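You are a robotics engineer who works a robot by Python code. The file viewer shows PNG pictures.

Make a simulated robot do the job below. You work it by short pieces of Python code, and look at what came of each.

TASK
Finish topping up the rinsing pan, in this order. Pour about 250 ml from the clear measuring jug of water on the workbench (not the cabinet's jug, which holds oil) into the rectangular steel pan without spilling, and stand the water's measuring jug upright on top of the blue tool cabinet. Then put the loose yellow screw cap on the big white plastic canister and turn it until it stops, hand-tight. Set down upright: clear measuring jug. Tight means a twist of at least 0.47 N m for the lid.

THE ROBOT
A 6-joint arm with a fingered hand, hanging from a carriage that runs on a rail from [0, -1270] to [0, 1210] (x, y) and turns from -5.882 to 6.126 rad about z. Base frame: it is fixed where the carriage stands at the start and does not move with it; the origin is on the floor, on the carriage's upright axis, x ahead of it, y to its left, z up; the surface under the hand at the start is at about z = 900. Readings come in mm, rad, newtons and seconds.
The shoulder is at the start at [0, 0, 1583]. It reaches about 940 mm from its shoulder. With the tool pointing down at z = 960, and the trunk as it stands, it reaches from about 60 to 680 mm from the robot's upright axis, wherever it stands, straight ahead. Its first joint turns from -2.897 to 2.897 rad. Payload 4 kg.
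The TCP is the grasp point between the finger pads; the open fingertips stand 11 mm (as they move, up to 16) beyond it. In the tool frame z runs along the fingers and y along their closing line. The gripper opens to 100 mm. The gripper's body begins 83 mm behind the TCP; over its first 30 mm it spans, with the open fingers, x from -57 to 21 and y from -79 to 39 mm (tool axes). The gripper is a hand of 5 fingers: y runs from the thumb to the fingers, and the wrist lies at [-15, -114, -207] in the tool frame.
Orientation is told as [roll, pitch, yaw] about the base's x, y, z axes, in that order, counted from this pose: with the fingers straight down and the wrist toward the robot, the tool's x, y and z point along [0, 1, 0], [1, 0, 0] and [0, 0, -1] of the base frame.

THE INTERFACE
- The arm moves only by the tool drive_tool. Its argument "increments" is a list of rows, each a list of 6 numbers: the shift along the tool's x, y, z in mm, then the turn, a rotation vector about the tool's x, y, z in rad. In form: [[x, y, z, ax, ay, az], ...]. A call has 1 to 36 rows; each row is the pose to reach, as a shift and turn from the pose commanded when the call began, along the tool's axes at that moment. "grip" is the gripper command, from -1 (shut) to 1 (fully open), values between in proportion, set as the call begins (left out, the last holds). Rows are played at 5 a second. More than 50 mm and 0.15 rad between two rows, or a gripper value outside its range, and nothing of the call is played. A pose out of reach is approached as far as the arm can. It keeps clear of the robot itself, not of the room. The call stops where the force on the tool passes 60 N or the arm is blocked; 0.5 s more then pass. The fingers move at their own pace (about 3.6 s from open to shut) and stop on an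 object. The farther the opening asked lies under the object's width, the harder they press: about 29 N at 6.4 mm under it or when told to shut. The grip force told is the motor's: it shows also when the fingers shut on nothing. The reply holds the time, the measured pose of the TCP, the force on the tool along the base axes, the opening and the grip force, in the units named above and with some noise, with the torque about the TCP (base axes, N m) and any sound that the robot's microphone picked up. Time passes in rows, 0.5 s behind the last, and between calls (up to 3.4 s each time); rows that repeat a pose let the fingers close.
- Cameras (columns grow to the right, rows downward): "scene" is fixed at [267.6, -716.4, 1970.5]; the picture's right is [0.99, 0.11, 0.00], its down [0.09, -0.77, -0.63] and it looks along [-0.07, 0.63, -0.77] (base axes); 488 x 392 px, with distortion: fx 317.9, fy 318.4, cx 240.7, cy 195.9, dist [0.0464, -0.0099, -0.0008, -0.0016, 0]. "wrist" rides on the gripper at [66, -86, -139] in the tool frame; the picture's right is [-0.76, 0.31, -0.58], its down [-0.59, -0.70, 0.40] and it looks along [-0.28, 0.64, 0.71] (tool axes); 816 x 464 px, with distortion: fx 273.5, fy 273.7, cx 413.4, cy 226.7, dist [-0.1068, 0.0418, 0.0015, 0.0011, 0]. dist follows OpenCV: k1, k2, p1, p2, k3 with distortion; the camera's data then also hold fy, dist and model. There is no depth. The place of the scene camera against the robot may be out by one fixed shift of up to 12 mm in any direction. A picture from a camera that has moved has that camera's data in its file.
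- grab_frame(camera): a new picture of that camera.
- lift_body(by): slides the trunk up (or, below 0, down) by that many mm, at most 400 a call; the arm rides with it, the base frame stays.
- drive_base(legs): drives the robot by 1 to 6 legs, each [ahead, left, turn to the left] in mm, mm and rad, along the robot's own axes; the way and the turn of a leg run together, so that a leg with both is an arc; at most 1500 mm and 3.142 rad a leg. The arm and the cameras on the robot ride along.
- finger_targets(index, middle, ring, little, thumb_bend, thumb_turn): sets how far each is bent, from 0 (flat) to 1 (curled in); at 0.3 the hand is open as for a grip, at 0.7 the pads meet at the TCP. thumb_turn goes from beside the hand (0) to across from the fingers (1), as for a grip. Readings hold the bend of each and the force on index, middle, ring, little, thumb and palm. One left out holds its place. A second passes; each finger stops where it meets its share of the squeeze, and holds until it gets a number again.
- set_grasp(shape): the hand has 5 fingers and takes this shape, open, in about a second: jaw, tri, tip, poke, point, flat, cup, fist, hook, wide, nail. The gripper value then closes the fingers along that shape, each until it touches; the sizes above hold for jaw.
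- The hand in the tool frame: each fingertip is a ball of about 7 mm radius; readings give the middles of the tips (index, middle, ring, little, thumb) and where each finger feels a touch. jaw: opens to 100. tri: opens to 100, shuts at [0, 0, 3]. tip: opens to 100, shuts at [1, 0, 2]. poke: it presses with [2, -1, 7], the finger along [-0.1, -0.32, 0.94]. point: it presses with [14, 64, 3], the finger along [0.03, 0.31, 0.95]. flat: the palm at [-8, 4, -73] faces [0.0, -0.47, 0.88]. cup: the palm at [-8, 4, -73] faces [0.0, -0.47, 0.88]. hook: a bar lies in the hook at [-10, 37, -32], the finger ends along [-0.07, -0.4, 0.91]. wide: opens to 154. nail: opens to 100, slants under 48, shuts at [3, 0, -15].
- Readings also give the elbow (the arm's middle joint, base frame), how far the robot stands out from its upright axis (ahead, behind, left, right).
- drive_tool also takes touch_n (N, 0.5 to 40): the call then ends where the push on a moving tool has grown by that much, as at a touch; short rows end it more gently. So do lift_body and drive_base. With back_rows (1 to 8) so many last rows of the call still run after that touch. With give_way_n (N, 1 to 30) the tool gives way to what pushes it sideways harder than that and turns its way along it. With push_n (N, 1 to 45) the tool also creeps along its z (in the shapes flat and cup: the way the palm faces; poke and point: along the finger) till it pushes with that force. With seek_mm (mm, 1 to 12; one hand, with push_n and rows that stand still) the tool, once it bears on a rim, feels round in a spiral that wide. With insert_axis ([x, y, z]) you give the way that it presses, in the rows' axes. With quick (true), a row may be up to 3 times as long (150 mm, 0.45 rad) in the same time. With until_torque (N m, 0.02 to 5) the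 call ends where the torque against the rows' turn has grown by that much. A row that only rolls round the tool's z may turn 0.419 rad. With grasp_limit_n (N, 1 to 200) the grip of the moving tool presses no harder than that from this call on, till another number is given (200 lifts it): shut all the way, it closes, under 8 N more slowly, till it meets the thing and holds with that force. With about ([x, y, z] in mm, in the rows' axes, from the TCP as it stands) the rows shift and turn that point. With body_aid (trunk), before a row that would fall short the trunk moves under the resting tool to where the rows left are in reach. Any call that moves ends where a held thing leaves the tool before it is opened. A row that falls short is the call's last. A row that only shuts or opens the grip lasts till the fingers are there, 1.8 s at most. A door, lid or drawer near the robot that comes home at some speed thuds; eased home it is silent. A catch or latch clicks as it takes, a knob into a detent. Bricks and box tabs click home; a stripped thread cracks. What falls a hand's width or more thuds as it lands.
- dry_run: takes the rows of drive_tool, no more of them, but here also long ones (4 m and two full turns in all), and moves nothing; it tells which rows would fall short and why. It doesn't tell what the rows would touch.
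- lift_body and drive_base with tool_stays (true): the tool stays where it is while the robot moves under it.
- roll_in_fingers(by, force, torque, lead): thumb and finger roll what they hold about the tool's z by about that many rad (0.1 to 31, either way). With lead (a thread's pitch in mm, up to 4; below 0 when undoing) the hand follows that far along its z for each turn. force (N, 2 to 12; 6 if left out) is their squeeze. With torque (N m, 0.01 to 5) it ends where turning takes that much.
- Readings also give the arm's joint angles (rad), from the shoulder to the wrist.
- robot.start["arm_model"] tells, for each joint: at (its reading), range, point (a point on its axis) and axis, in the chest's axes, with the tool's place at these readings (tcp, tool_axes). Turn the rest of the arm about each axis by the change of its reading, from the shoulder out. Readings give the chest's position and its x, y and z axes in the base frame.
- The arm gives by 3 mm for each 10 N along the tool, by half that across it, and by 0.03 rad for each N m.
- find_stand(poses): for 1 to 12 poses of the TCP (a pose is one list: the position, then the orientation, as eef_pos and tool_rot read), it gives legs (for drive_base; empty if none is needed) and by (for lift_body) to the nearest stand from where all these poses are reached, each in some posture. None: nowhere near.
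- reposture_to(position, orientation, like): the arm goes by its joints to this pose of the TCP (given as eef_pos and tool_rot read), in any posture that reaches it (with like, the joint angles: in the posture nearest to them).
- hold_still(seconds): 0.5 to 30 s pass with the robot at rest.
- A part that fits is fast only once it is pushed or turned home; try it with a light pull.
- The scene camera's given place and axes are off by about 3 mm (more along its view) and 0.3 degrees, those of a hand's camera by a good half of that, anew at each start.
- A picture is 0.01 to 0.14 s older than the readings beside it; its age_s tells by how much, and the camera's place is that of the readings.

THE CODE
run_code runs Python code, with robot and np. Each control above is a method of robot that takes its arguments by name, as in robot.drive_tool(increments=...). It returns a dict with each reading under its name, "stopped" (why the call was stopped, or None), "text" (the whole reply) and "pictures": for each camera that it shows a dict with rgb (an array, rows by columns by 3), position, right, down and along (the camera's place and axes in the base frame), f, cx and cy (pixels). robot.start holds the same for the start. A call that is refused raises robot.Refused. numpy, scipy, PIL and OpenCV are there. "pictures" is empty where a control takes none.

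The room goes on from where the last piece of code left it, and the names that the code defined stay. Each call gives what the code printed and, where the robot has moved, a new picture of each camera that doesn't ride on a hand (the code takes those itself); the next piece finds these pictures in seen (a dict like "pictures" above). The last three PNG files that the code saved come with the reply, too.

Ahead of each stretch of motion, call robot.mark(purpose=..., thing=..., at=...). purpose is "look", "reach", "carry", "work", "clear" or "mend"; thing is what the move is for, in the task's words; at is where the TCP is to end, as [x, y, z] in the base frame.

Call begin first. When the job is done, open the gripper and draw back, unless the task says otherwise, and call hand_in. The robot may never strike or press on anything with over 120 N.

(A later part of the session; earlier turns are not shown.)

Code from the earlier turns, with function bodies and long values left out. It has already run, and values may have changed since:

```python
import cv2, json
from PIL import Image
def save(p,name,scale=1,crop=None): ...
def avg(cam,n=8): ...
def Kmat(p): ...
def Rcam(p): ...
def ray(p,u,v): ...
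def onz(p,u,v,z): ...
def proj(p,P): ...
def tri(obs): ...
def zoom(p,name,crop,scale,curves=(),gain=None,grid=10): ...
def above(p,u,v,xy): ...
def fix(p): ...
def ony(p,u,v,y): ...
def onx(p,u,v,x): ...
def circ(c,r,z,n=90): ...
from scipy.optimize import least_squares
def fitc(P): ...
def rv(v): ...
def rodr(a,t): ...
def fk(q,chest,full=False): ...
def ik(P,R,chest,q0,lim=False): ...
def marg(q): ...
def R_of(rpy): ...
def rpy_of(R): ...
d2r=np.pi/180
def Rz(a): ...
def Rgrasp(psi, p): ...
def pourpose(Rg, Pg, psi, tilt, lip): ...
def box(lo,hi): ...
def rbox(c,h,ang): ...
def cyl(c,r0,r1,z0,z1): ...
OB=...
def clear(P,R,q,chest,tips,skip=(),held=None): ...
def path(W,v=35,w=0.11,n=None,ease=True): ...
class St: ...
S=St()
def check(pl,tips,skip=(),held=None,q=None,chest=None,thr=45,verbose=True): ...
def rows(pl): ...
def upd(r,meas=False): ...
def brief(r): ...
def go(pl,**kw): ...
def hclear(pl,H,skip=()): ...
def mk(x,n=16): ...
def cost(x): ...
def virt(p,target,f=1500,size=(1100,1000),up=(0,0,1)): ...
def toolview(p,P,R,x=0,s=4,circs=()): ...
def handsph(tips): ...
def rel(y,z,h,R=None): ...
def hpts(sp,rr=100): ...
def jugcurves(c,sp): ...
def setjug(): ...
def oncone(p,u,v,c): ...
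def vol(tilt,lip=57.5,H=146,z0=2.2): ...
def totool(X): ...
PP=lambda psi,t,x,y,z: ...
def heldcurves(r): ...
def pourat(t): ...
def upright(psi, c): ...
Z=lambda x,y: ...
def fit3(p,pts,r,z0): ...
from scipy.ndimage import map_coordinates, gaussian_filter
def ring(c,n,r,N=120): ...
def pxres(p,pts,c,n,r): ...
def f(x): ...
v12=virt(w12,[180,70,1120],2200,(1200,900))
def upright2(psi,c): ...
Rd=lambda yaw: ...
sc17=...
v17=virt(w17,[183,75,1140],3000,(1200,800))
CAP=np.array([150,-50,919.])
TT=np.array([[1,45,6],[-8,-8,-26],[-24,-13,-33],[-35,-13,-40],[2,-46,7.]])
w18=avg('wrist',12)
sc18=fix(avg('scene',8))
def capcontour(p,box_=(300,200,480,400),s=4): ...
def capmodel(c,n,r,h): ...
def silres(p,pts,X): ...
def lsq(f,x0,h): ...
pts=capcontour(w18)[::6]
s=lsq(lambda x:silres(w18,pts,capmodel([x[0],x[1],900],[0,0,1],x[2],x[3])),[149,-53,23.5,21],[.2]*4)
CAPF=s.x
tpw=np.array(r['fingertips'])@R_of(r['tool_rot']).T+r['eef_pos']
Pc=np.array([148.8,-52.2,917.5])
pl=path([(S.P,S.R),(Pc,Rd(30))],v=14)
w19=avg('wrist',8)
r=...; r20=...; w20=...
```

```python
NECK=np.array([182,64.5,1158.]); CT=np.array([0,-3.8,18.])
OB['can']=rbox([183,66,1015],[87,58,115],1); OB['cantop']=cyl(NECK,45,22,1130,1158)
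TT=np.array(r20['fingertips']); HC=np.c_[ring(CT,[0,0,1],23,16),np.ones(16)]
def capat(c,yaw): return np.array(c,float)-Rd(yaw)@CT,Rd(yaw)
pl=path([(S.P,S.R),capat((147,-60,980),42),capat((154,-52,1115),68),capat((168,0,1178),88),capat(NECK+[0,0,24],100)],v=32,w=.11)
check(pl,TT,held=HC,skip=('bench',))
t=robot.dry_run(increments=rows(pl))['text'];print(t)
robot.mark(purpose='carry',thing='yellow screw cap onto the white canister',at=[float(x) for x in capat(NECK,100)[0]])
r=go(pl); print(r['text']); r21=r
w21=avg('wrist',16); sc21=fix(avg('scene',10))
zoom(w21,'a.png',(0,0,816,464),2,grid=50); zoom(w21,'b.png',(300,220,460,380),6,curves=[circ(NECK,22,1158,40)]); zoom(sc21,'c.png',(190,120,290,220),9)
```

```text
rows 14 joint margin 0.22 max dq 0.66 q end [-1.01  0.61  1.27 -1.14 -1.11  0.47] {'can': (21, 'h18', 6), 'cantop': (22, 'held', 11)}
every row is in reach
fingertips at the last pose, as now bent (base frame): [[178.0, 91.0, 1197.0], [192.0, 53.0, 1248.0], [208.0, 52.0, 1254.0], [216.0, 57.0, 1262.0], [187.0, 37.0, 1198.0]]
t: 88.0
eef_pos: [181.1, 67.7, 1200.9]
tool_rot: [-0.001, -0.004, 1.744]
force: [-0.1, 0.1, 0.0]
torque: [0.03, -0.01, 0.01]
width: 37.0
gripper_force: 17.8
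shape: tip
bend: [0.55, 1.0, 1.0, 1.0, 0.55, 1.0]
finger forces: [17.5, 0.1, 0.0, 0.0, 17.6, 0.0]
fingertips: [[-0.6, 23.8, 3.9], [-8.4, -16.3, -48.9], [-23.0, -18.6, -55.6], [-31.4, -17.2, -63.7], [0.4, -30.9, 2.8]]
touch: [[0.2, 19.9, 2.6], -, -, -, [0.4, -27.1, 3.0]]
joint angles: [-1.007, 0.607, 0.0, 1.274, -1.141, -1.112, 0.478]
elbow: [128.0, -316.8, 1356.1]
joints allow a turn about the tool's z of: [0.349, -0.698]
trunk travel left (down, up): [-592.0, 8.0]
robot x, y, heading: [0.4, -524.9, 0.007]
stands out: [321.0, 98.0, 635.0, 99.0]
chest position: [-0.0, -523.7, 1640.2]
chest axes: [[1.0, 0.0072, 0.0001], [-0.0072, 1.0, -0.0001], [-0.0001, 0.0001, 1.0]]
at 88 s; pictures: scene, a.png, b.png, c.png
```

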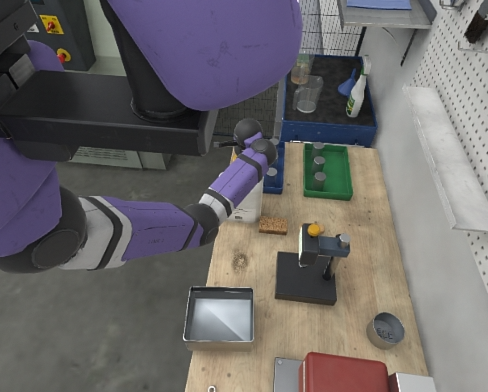

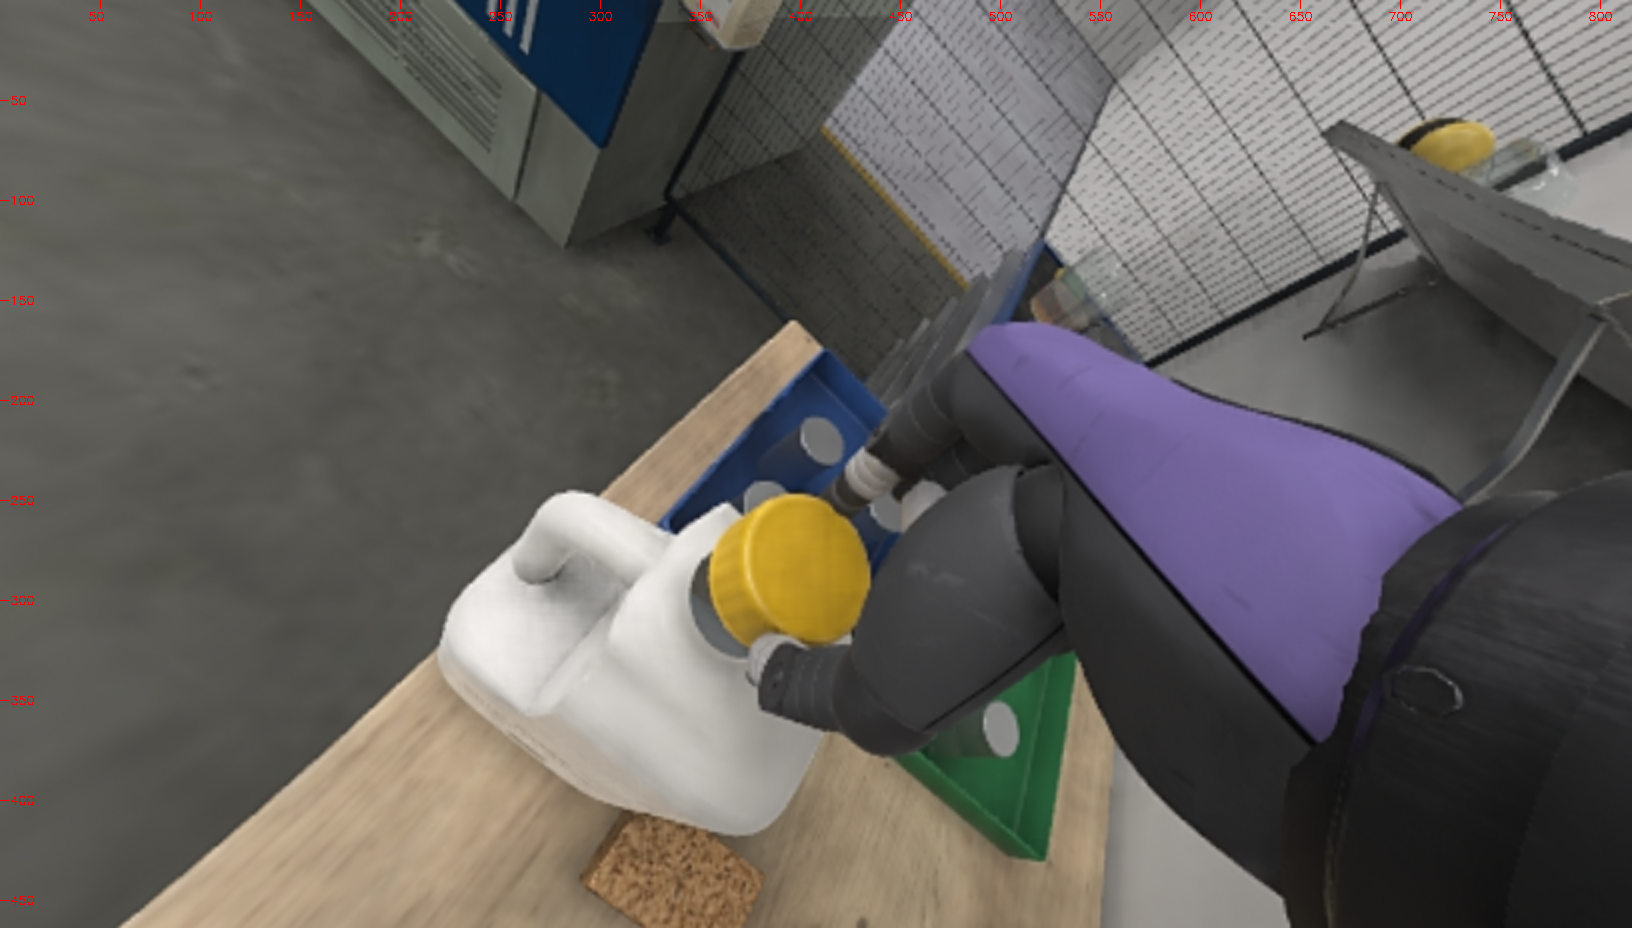

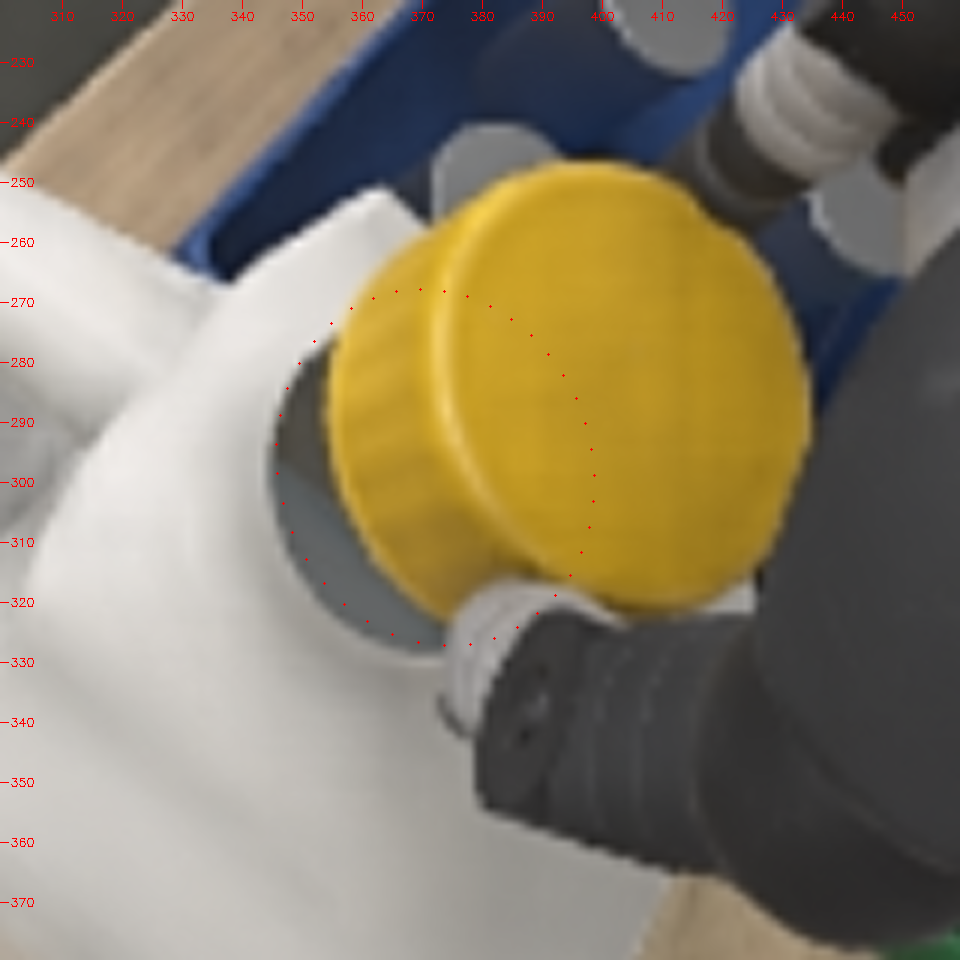

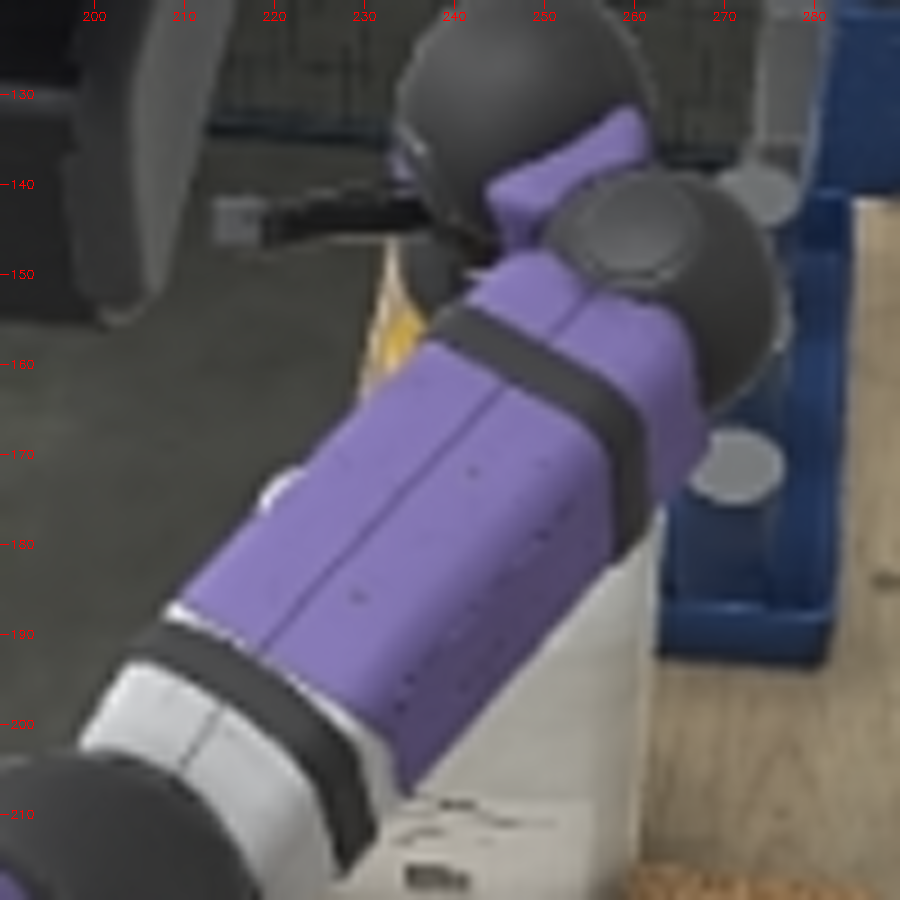

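```python
Z=lambda x,y:(300+(x+.5)/6-.5,220+(y+.5)/6-.5)
arc=[Z(*t) for t in [(334,335),(303,365),(282,405),(271,465),(277,525),(298,576),(330,617),(372,645),(410,654),(440,652)]]
for z in (1156,1158,1160):
    X=np.array([onz(w21,*t,z) for t in arc]); print(z,fitc(X),[least_squares(lambda c:np.hypot(X[:,0]-c[0],X[:,1]-c[1])-rr,[182,64.]).x for rr in (20.5,21.2)])
pts=capcontour(w21)[::5]
pts=pts[~((pts[:,1]>313)&(pts[:,0]>372)&(pts[:,0]<418))&~((pts[:,0]>426)&(pts[:,1]>292))&~((pts[:,0]>408)&(pts[:,0]<426)&(pts[:,1]<262))]
s=lsq(lambda x:silres(w21,pts,capmodel(x[:3],[x[3],x[4],1],CAPF[2],CAPF[3])),[182,64,1183,0,0],[.2,.2,.2,.01,.01]); print(s.x[:3],s.x[3:]*57.3,np.std(s.fun))
s=lsq(lambda x:silres(w21,pts,capmodel([x[0],x[1],1183],[0,0,1],x[2],x[3])),[182,64,23.2,23.6],[.2]*4); print(s.x,np.std(s.fun))
o,d1=ray(v17,490,290);_,d2=ray(v17,848,300); print('neck dia',np.arccos(d1@d2)*np.linalg.norm(NECK-o))
o,d1=ray(v12,482,275);_,d2=ray(v12,722,275); print('neck dia',np.arccos(d1@d2)*np.linalg.norm(NECK-o))
```

```text
1156 (array([182.31,  62.4 ,  21.08]), np.float64(0.40386622318790444)) [array([181.93,  61.76]), array([182.39,  62.53])]
1158 (array([181.77,  61.39,  20.85]), np.float64(0.39944029168702855)) [array([181.53,  61.01]), array([182.  ,  61.78])]
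1160 (array([181.22,  60.38,  20.62]), np.float64(0.3950143613314694)) [array([181.14,  60.25]), array([181.61,  61.03])]
[ 181.29   63.94 1179.27] [-1.99 -5.94] 0.385984977525856
[180.01  60.83  22.75  23.32] 0.41998448969350205
neck dia 43.55414300806888
neck dia 41.79720781432838
at 88 s; pictures: none, as the robot has not moved
```

```python
def capmask(pts): return pts[~((pts[:,1]>313)&(pts[:,0]>372)&(pts[:,0]<418))&~((pts[:,0]>426)&(pts[:,1]>288))&~((pts[:,0]>408)&(pts[:,0]<426)&(pts[:,1]<262))]
pts=capmask(capcontour(w20)[::5])
s=lsq(lambda x:silres(w20,pts,capmodel([x[0],x[1],900],[0,0,1],x[2],x[3])),[146,-55,23.2,23.6],[.2]*4); print(s.x,np.std(s.fun))
ccam=Rcam(w20)@(np.r_[s.x[:2],900]-w20['position']); cnow=Rcam(w21).T@ccam+w21['position']; print('cap now',cnow)
s2=lsq(lambda x:silres(w20,pts,capmodel(x[:3],[x[3],x[4],1],CAPF[2],CAPF[3])),[146,-55,900,0,0],[.2,.2,.2,.01,.01]); print(s2.x[:3],s2.x[3:]*57.3,np.std(s2.fun))
zoom(w21,'b.png',(330,230,450,350),9,curves=[ring(cnow,[0,0,1],23.2,60),ring(cnow+[0,0,22],[0,0,1],23.2,60),ring([181.8,61.4,1158],[0,0,1],21,60)])
```

```text
[144.21 -53.03  22.86  24.08] 0.2140204897865234
cap now [ 180.37   61.18 1181.9 ]
[145.83 -53.12 898.54] [-2.85 -0.22] 0.20383844059415115
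at 88 s; pictures: b.png
```

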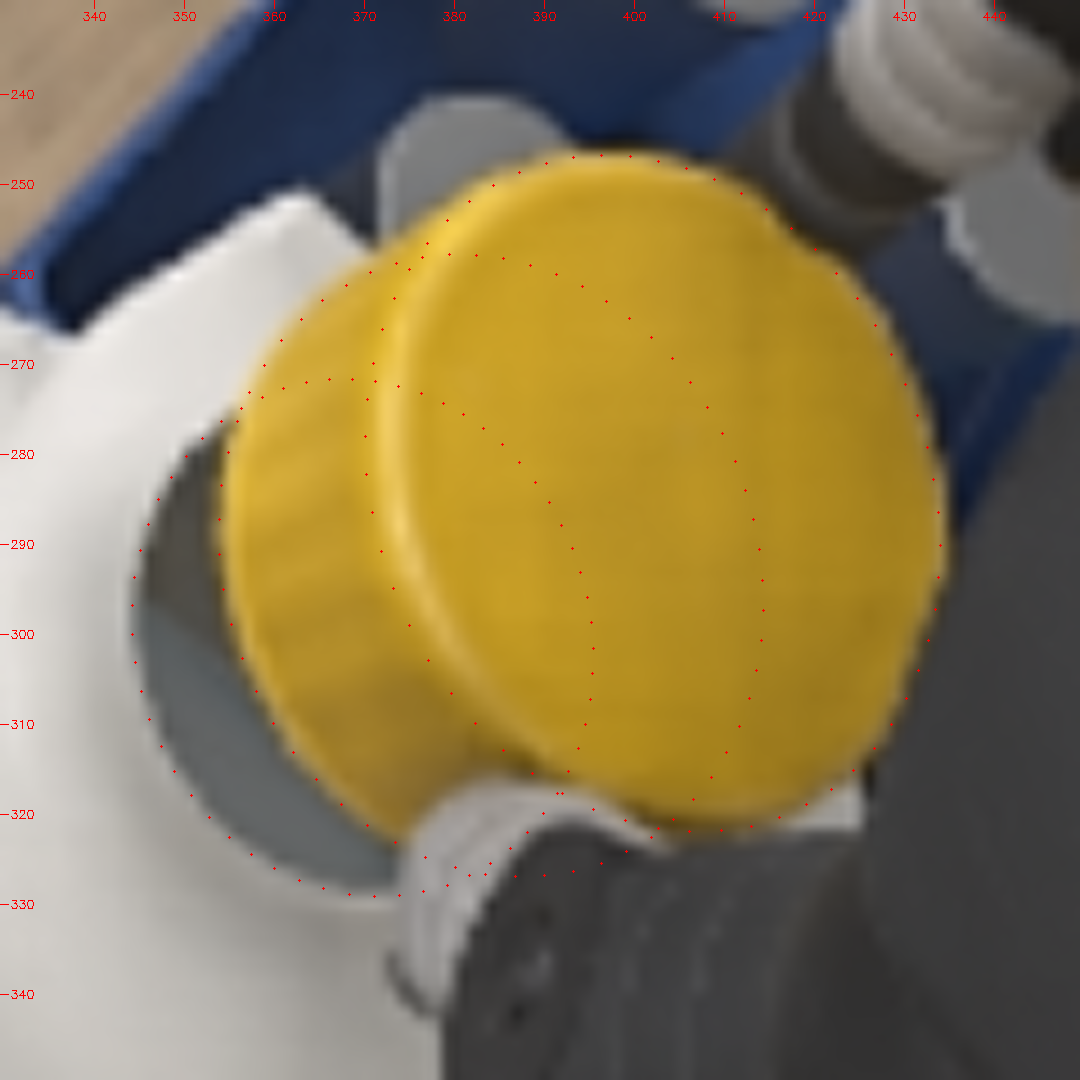

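```python
P0=S.P+[1.1,-.1,0]; R0=S.R.copy()
pl=[(P0-[0,0,d],R0) for d in (5,10,15,19,21,22.5,24,25.5,27,28.5,30,31.5,33,34.5,36,37.5,39,40.5,42)]
r=go(pl,touch_n=3); print(r['text']); print('cap bottom',r['eef_pos'][2]-18)
w22=avg('wrist',10); zoom(w22,'b.png',(320,220,460,360),7,curves=[ring([181.6,61.2,1158],[0,0,1],21.4,60),ring([181.6,61.2,1146],[0,0,1],21.4,60)])
```

```text
t: 91.0
eef_pos: [183.6, 67.8, 1170.5]
tool_rot: [-0.001, -0.004, 1.744]
force: [0.3, 0.9, -0.9]
torque: [-0.07, -0.02, -0.04]
width: 36.9
gripper_force: 18.0
shape: tip
bend: [0.55, 1.0, 1.0, 1.0, 0.55, 1.0]
finger forces: [18.0, 0.0, 0.0, 0.1, 17.1, 0.0]
fingertips: [[-0.6, 23.8, 3.9], [-8.4, -16.3, -48.9], [-23.0, -18.6, -55.6], [-31.4, -17.2, -63.7], [0.0, -30.9, 3.2]]
touch: [[-0.5, 20.0, 1.9], -, -, -, [0.2, -25.7, 3.0]]
joint angles: [-1.016, 0.569, 0.0, 1.23, -0.99, -1.075, 0.319]
elbow: [123.7, -326.7, 1344.6]
joints allow a turn about the tool's z of: [0.349, -0.698]
trunk travel left (down, up): [-592.0, 8.0]
robot x, y, heading: [0.4, -524.9, 0.007]
stands out: [313.0, 97.0, 636.0, 99.0]
chest position: [-0.0, -523.5, 1640.2]
chest axes: [[1.0, 0.0073, 0.0001], [-0.0073, 1.0, 0.0001], [-0.0001, -0.0001, 1.0]]
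stopped in row 12: the force on the tool changed by as much as was asked; the commanded pose now lies on the row's line, as far along as the tool got
cap bottom 1152.5
at 91 s; pictures: scene, b.png
```

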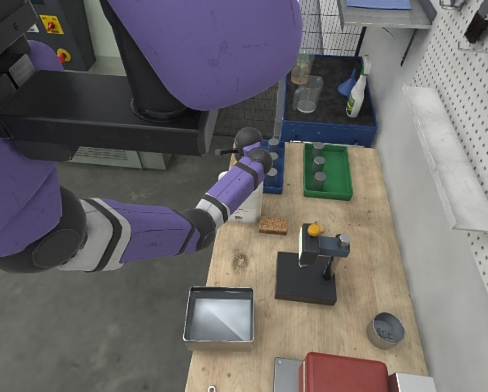

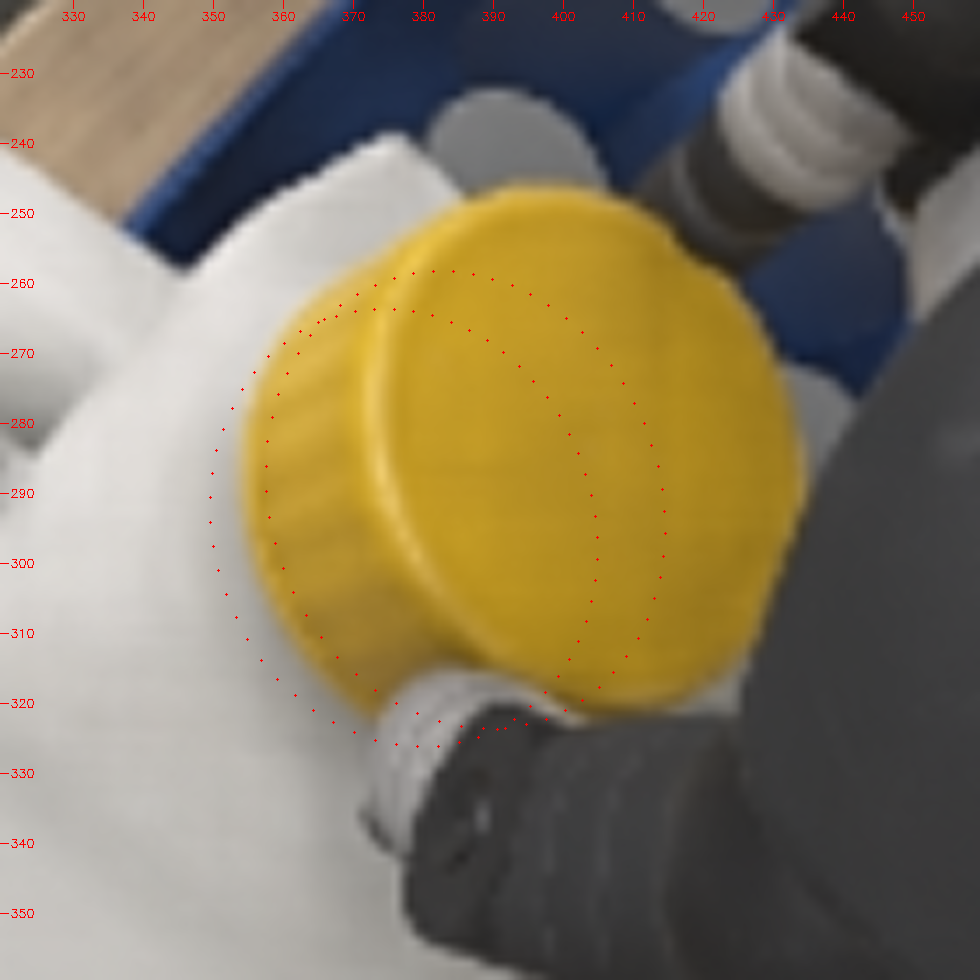

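```python
robot.mark(purpose='work',thing='yellow screw cap',at=[183,67,1162])
r=go([(S.P,S.R)]*6,push_n=6); upd(r,meas=True); print(r['text'])
w23=avg('wrist',10); zoom(w23,'b.png',(320,220,460,360),7,curves=[ring([181.6,61.2,1158],[0,0,1],21.4,60),ring([181.6,61.2,1146],[0,0,1],21.4,60)])
```

```text
t: 92.4
eef_pos: [183.3, 68.1, 1170.0]
tool_rot: [-0.004, -0.003, 1.742]
force: [1.2, -0.1, 4.8]
mean force: [1.45, -0.91, 5.16]
torque: [-0.1, -0.02, -0.06]
width: 37.3
gripper_force: 17.9
shape: tip
bend: [0.55, 1.0, 1.0, 1.0, 0.55, 1.0]
finger forces: [17.7, 0.0, 0.0, 0.1, 17.6, 0.1]
fingertips: [[-0.6, 23.8, 3.9], [-8.4, -16.3, -48.9], [-23.0, -18.6, -55.6], [-31.4, -17.2, -63.7], [0.2, -32.2, 2.8]]
touch: [[0.4, 19.9, 3.2], -, -, -, [0.4, -26.7, 3.1]]
joint angles: [-1.018, 0.567, 0.0, 1.234, -0.983, -1.075, 0.314]
elbow: [119.4, -326.4, 1342.4]
joints allow a turn about the tool's z of: [0.349, -0.698]
trunk travel left (down, up): [-592.0, 8.0]
robot x, y, heading: [0.4, -524.9, 0.007]
stands out: [313.0, 97.0, 636.0, 98.0]
chest position: [0.1, -523.4, 1640.1]
chest axes: [[1.0, 0.0072, 0.0002], [-0.0072, 1.0, 0.0003], [-0.0002, -0.0003, 1.0]]
at 92 s; pictures: scene, b.png
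```

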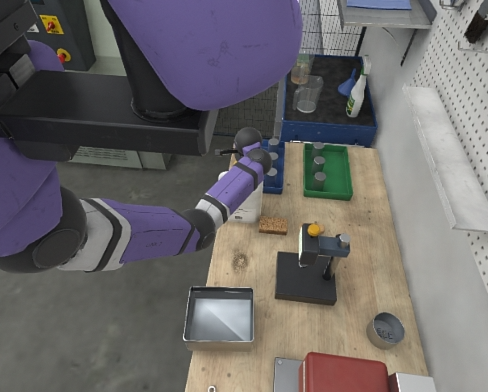

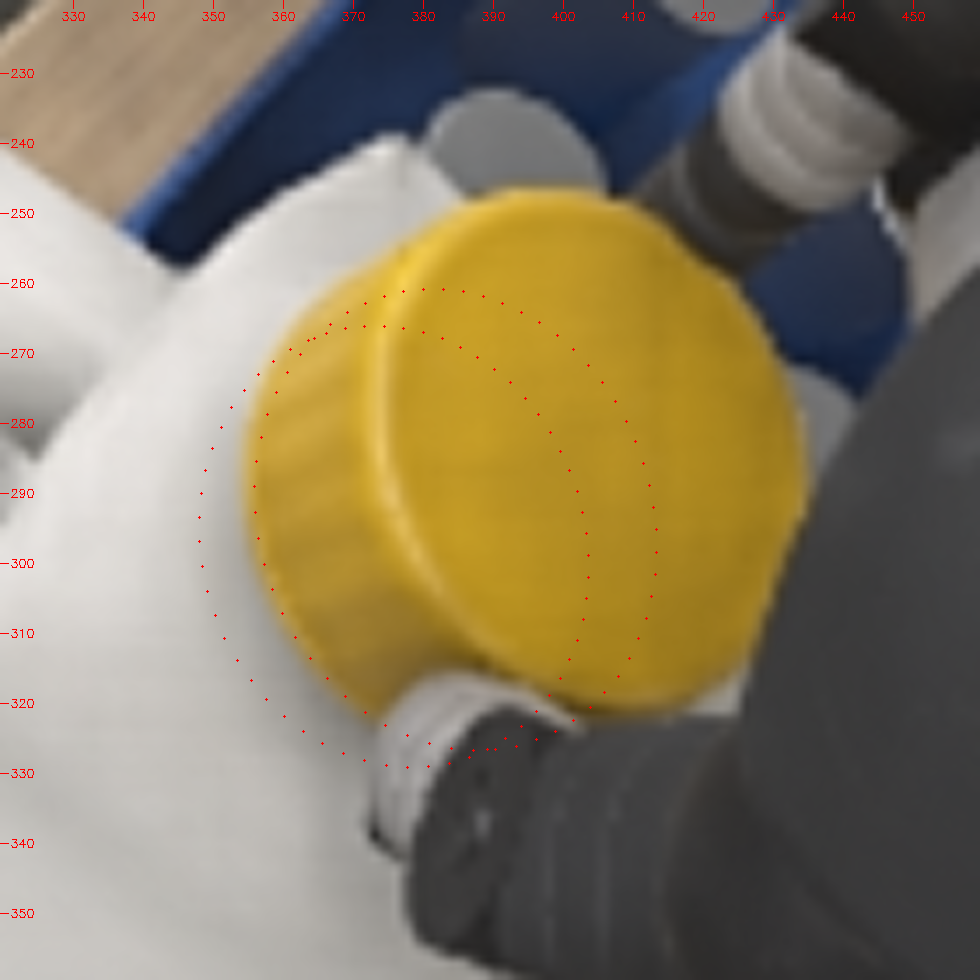

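```python
CC=S.P+S.R@CT; print(CC)
q=S.q
for yaw in range(100,-1,-10):
    q,e=ik(*capat(CC,yaw),S.chest,q); print(yaw,q,round(e,4),round(marg(q),2))
```

```text
[ 184.01   64.42 1151.99]
100 [-1.02  0.57  1.23 -0.99 -1.08  0.32] 0.0 0.47
90 [-1.07  0.5   1.34 -0.77 -1.14  0.31] 0.0 0.69
80 [-1.15  0.43  1.43 -0.43 -1.21  0.2 ] 0.0 0.8
70 [-1.26  0.41  1.47  0.07 -1.23 -0.03] 0.0 0.78
60 [-1.37  0.43  1.44  0.55 -1.2  -0.26] 0.0 0.81
50 [-1.44  0.49  1.36  0.89 -1.14 -0.36] 0.0 0.58
40 [-1.49  0.55  1.26  1.11 -1.07 -0.37] 0.0 0.36
30 [-1.53  0.62  1.14  1.26 -1.01 -0.31] 0.0 0.2
20 [-1.55  0.71  0.99  1.37 -0.96 -0.2 ] 0.0 0.1
10 [-1.57  0.8   0.8   1.43 -0.93 -0.04] 0.0 0.04
0 [-1.58  0.92  0.54  1.43 -0.92  0.19] 0.0 0.04
at 92 s; pictures: none, as the robot has not moved
```

```python
r=robot.roll_in_fingers(by=3.2,force=8,torque=0.15,lead=3.5); upd(r,meas=True); print(r['text'])
w24=avg('wrist',10); zoom(w24,'b.png',(320,220,460,360),7,curves=[ring([181.6,61.2,1152],[0,0,1],23,60),ring([181.6,61.2,1175],[0,0,1],23,60)]); zoom(w24,'a.png',(0,0,816,464),2,grid=50)
```

```text
t: 107.1
eef_pos: [182.4, 67.6, 1166.0]
tool_rot: [-0.002, -0.005, 1.744]
force: [1.4, 0.6, 0.6]
torque: [0.02, 0.04, -0.02]
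width: 49.3
gripper_force: 0.0
shape: tip
bend: [0.52, 0.95, 0.96, 0.99, 0.53, 1.0]
finger forces: [0.1, 0.0, 0.1, 0.0, 0.1, 0.0]
fingertips: [[7.6, 28.4, 5.3], [-7.8, -12.1, -37.9], [-23.3, -17.4, -44.6], [-33.6, -16.2, -54.9], [-7.5, -32.7, 3.2]]
joint angles: [-1.019, 0.562, 0.0, 1.229, -0.969, -1.066, 0.298]
elbow: [116.5, -328.4, 1345.8]
trunk travel left (down, up): [-592.0, 8.0]
robot x, y, heading: [0.4, -524.9, 0.007]
stands out: [313.0, 97.0, 635.0, 99.0]
chest position: [-0.0, -523.6, 1640.2]
chest axes: [[1.0, 0.0072, 0.0], [-0.0072, 1.0, 0.0], [0.0, 0.0, 1.0]]
fingers rolled: 3.211
strokes: 7
at 107 s; pictures: scene, b.png, a.png
```

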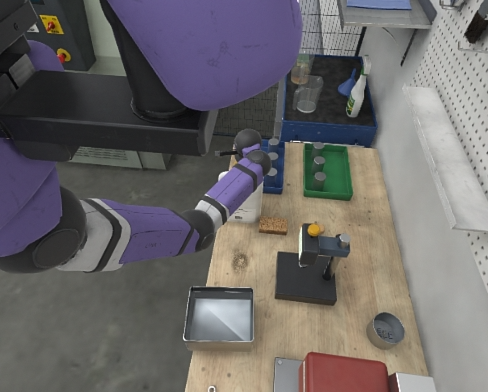

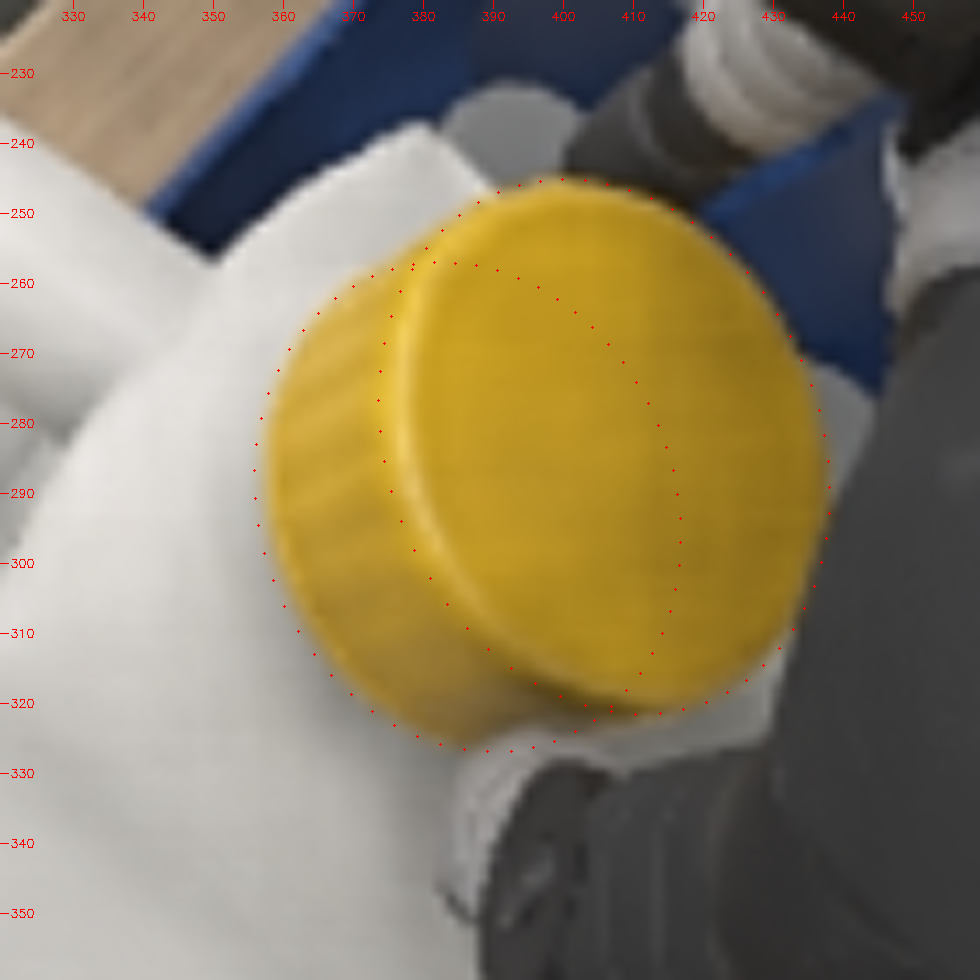

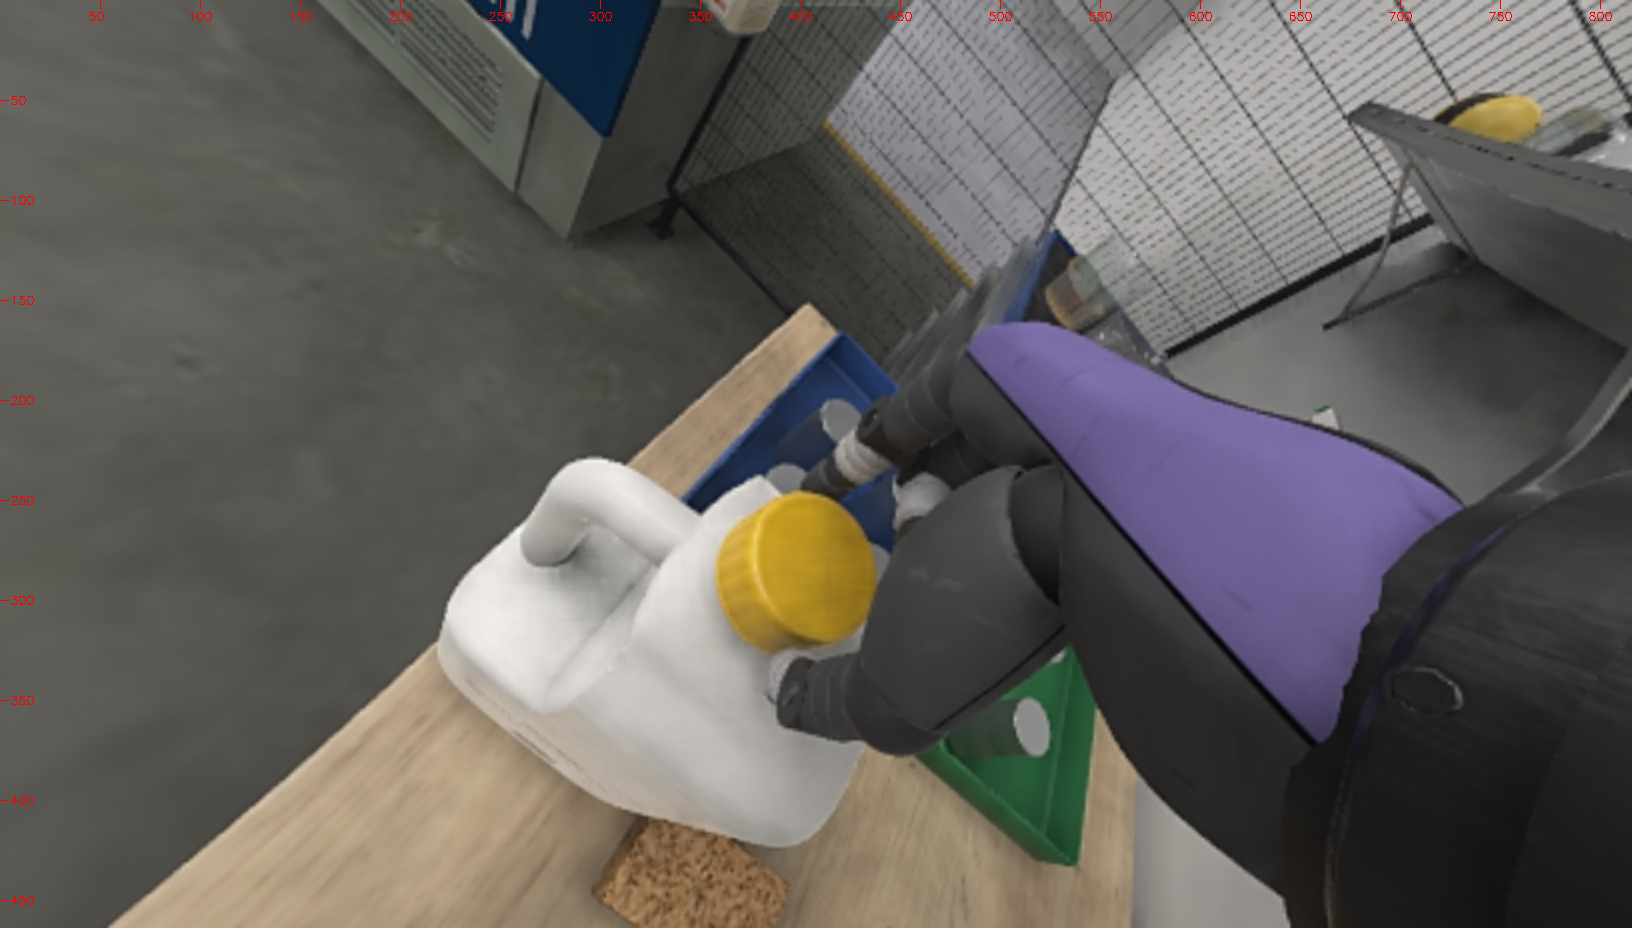

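```python
r=robot.roll_in_fingers(by=7,force=10,torque=0.18,lead=3.2); upd(r,meas=True); print(r['text'])
w25=avg('wrist',10); zoom(w25,'b.png',(320,220,460,360),7,curves=[ring([181.6,61.2,1152],[0,0,1],23,60),ring([181.6,61.2,1175],[0,0,1],23,60)]); zoom(w25,'a.png',(0,0,816,464),2,grid=50)
```

```text
t: 113.3
eef_pos: [182.3, 67.8, 1166.1]
tool_rot: [-0.002, -0.005, 1.744]
force: [-0.3, -1.0, 0.6]
mean force: [0.94, -2.18, 0.28]
torque: [0.01, -0.02, 0.0]
width: 56.0
gripper_force: 0.1
shape: tip
bend: [0.48, 0.95, 0.96, 0.99, 0.5, 1.0]
finger forces: [0.1, 0.0, 0.1, 0.1, 0.1, 0.0]
fingertips: [[-0.1, 32.0, 4.1], [-8.3, -14.8, -38.4], [-24.5, -19.0, -43.8], [-31.6, -15.6, -53.9], [0.3, -33.6, 3.0]]
joint angles: [-1.019, 0.562, 0.0, 1.227, -0.969, -1.066, 0.298]
elbow: [116.5, -328.4, 1345.8]
trunk travel left (down, up): [-592.0, 8.0]
robot x, y, heading: [0.4, -524.9, 0.007]
stands out: [313.0, 97.0, 635.0, 99.0]
chest position: [-0.0, -523.6, 1640.2]
chest axes: [[1.0, 0.0073, 0.0], [-0.0073, 1.0, 0.0], [0.0, 0.0, 1.0]]
fingers rolled: 0.401
strokes: 1
stopped: the twist at the wrist rose to the torque asked for
at 113 s; pictures: scene, b.png, a.png
```

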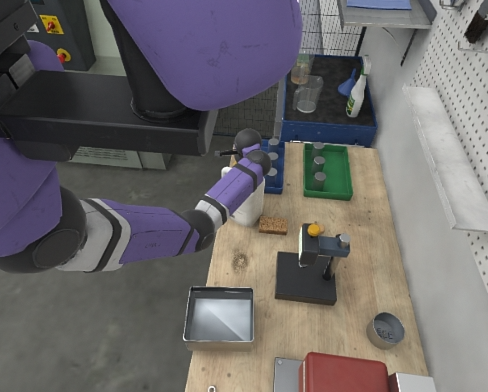

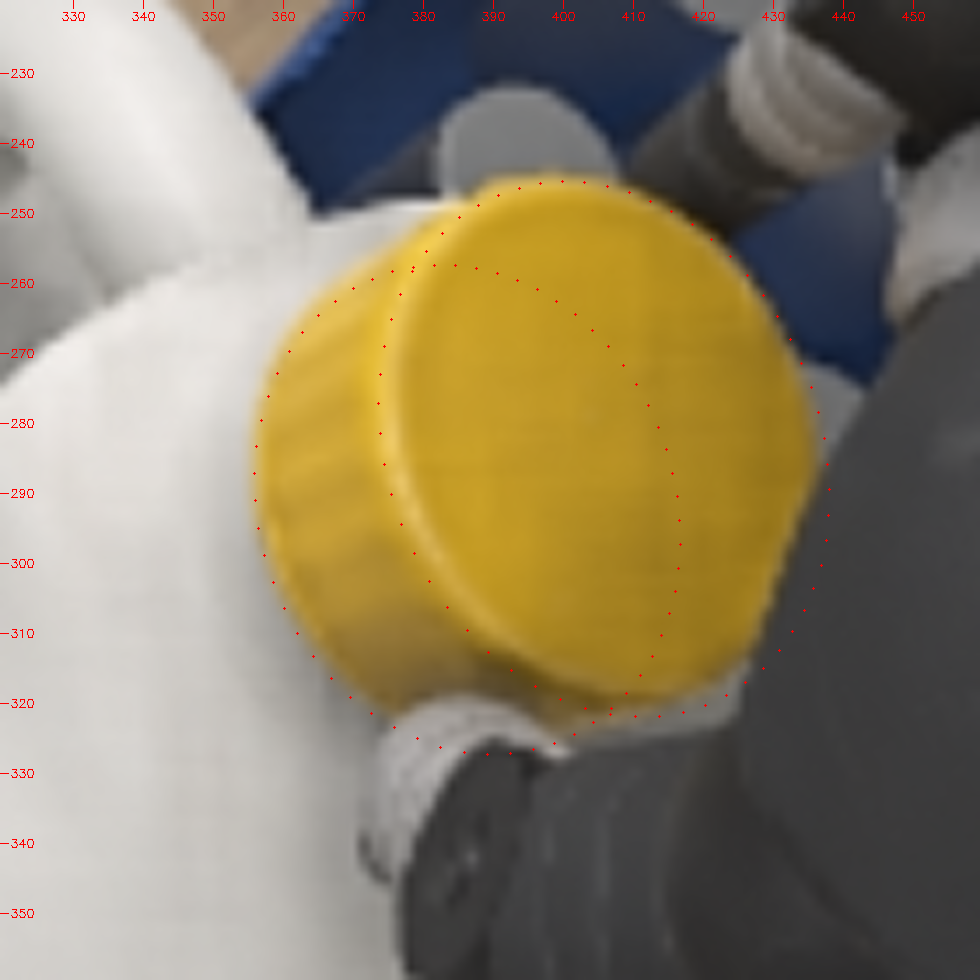

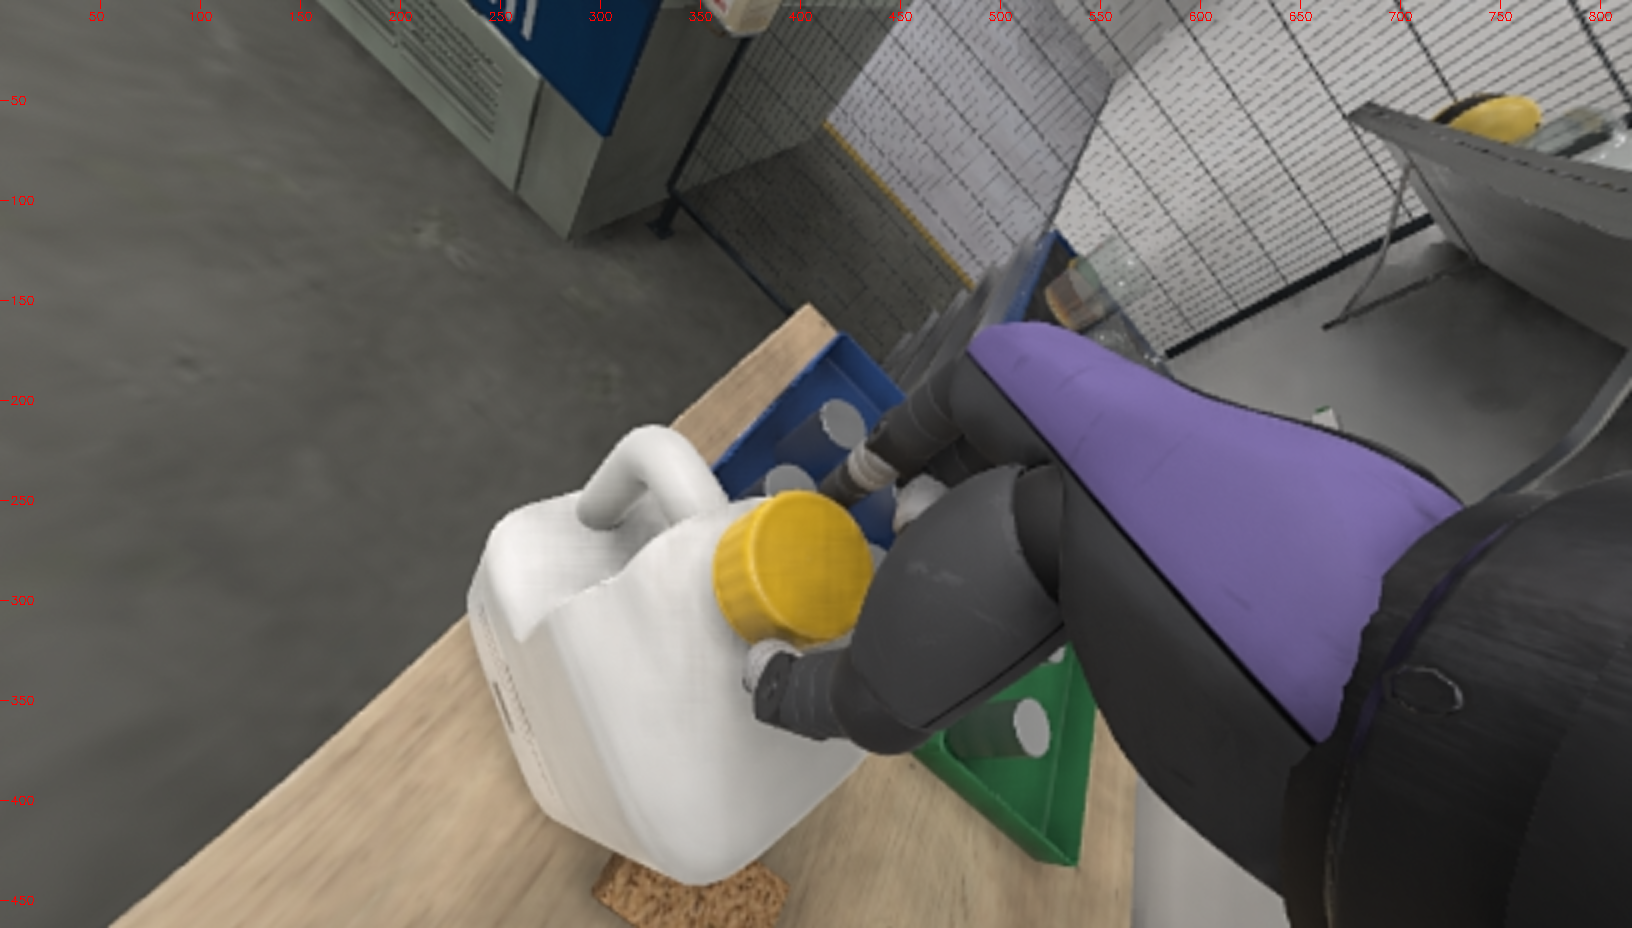

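```python
def topview(p,z,c=(182,62),half=130,s=3.5):
    x,y=np.meshgrid(np.arange(-half,half,1/s)+c[0],np.arange(half,-half,-1/s)+c[1])
    uv=proj(p,np.stack([x,y,np.full_like(x,z)],-1).reshape(-1,3)).reshape(*x.shape,2).astype(np.float32)
    return np.clip(cv2.remap(p['f32'].astype(np.float32),uv[...,0],uv[...,1],cv2.INTER_CUBIC),0,255).astype(np.uint8)
for nm,p,uv,uv2 in (('w21',w21,(268,292),(268,357)),('w24',w24,(271,283.5),(272,356)),('w25',w25,(300,265),(262,321))):
    a=onz(p,*uv,1042)-[181.6,61.2,0]; b=onz(p,*uv2,1036)-[181.6,61.2,0]
    print(nm,a,np.degrees(np.arctan2(a[1],a[0]))%360,b,np.degrees(np.arctan2(b[1],b[0]))%360)
def edgefit(p,c0,angs):
    im=p['f32']; Y=(im[...,0]+im[...,1])/2-im[...,2]; out=[]
    for a in angs:
        rr=np.arange(25,52,.1); u=c0[0]+rr*np.cos(a*d2r); v=c0[1]+rr*np.sin(a*d2r)
        y=map_coordinates(Y,[v,u],order=3); g=np.gradient(gaussian_filter(y,5)); i=g.argmin(); out.append((u[i],v[i]))
    return np.array(out)
angs=np.r_[np.arange(125,285,4),np.arange(325,356,4),np.arange(52,72,4)]
for nm,p,c0,x0 in (('w19',w19,(397,283),[148,-52,900]),('w21',w21,(394,286),[180,61,1182]),('w23',w23,(394,286),[181,61,1152]),('w24',w24,(397,285),[181,61,1150]),('w25',w25,(396,284),[181,61,1150])):
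    pts=edgefit(p,c0,angs)
    s=lsq(lambda x:silres(p,pts,capmodel(x[:3],[x[3],x[4],1],23.2,23.6)),x0+[0,0],[.2,.2,.2,.01,.01])
    s2=lsq(lambda x:silres(p,pts,capmodel(x[:3],[0,0,1],23.2,23.6)),x0,[.2,.2,.2])
    print(nm,s.x[:3],s.x[3:]*57.3,round(np.std(s.fun),2),s2.x,round(np.std(s2.fun),2))
Image.fromarray(np.concatenate([topview(p,1125) for p in (w23,w24)],1)).save('a.png')
sc25=fix(avg('scene',10)); zoom(sc25,'c.png',(195,150,295,250),10)
zoom(w25,'b.png',(200,180,480,464),4,grid=20,gain=1.3)
```

```text
w21 [ -59.7   -11.73 1042.  ] 191.1178833154443 [ -16.95  -54.3  1036.  ] 252.66542259429852
w24 [ -60.62  -12.58 1042.  ] 191.7240324656947 [ -17.2   -54.96 1036.  ] 252.61718468696438
w25 [ -54.28   18.52 1042.  ] 161.15749587313164 [ -43.46  -39.17 1036.  ] 222.02849004764926
w19 [147.7  -51.08 900.83] [ 1.74 -1.82] 0.72 [148.32 -51.48 900.19] 0.71
w21 [ 180.08   61.73 1182.33] [-0.33 -2.55] 0.21 [ 179.96   60.9  1183.03] 0.23
w23 [ 181.96   64.94 1154.08] [ 0.57 -1.48] 0.2 [ 182.04   64.4  1154.5 ] 0.24
w24 [ 182.13   62.74 1150.87] [1.16 0.37] 0.21 [ 182.38   62.82 1150.72] 0.24
w25 [ 181.09   63.45 1150.09] [ 0.58 -1.48] 0.23 [ 181.16   62.89 1150.54] 0.26
at 113 s; pictures: a.png, c.png, b.png
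```

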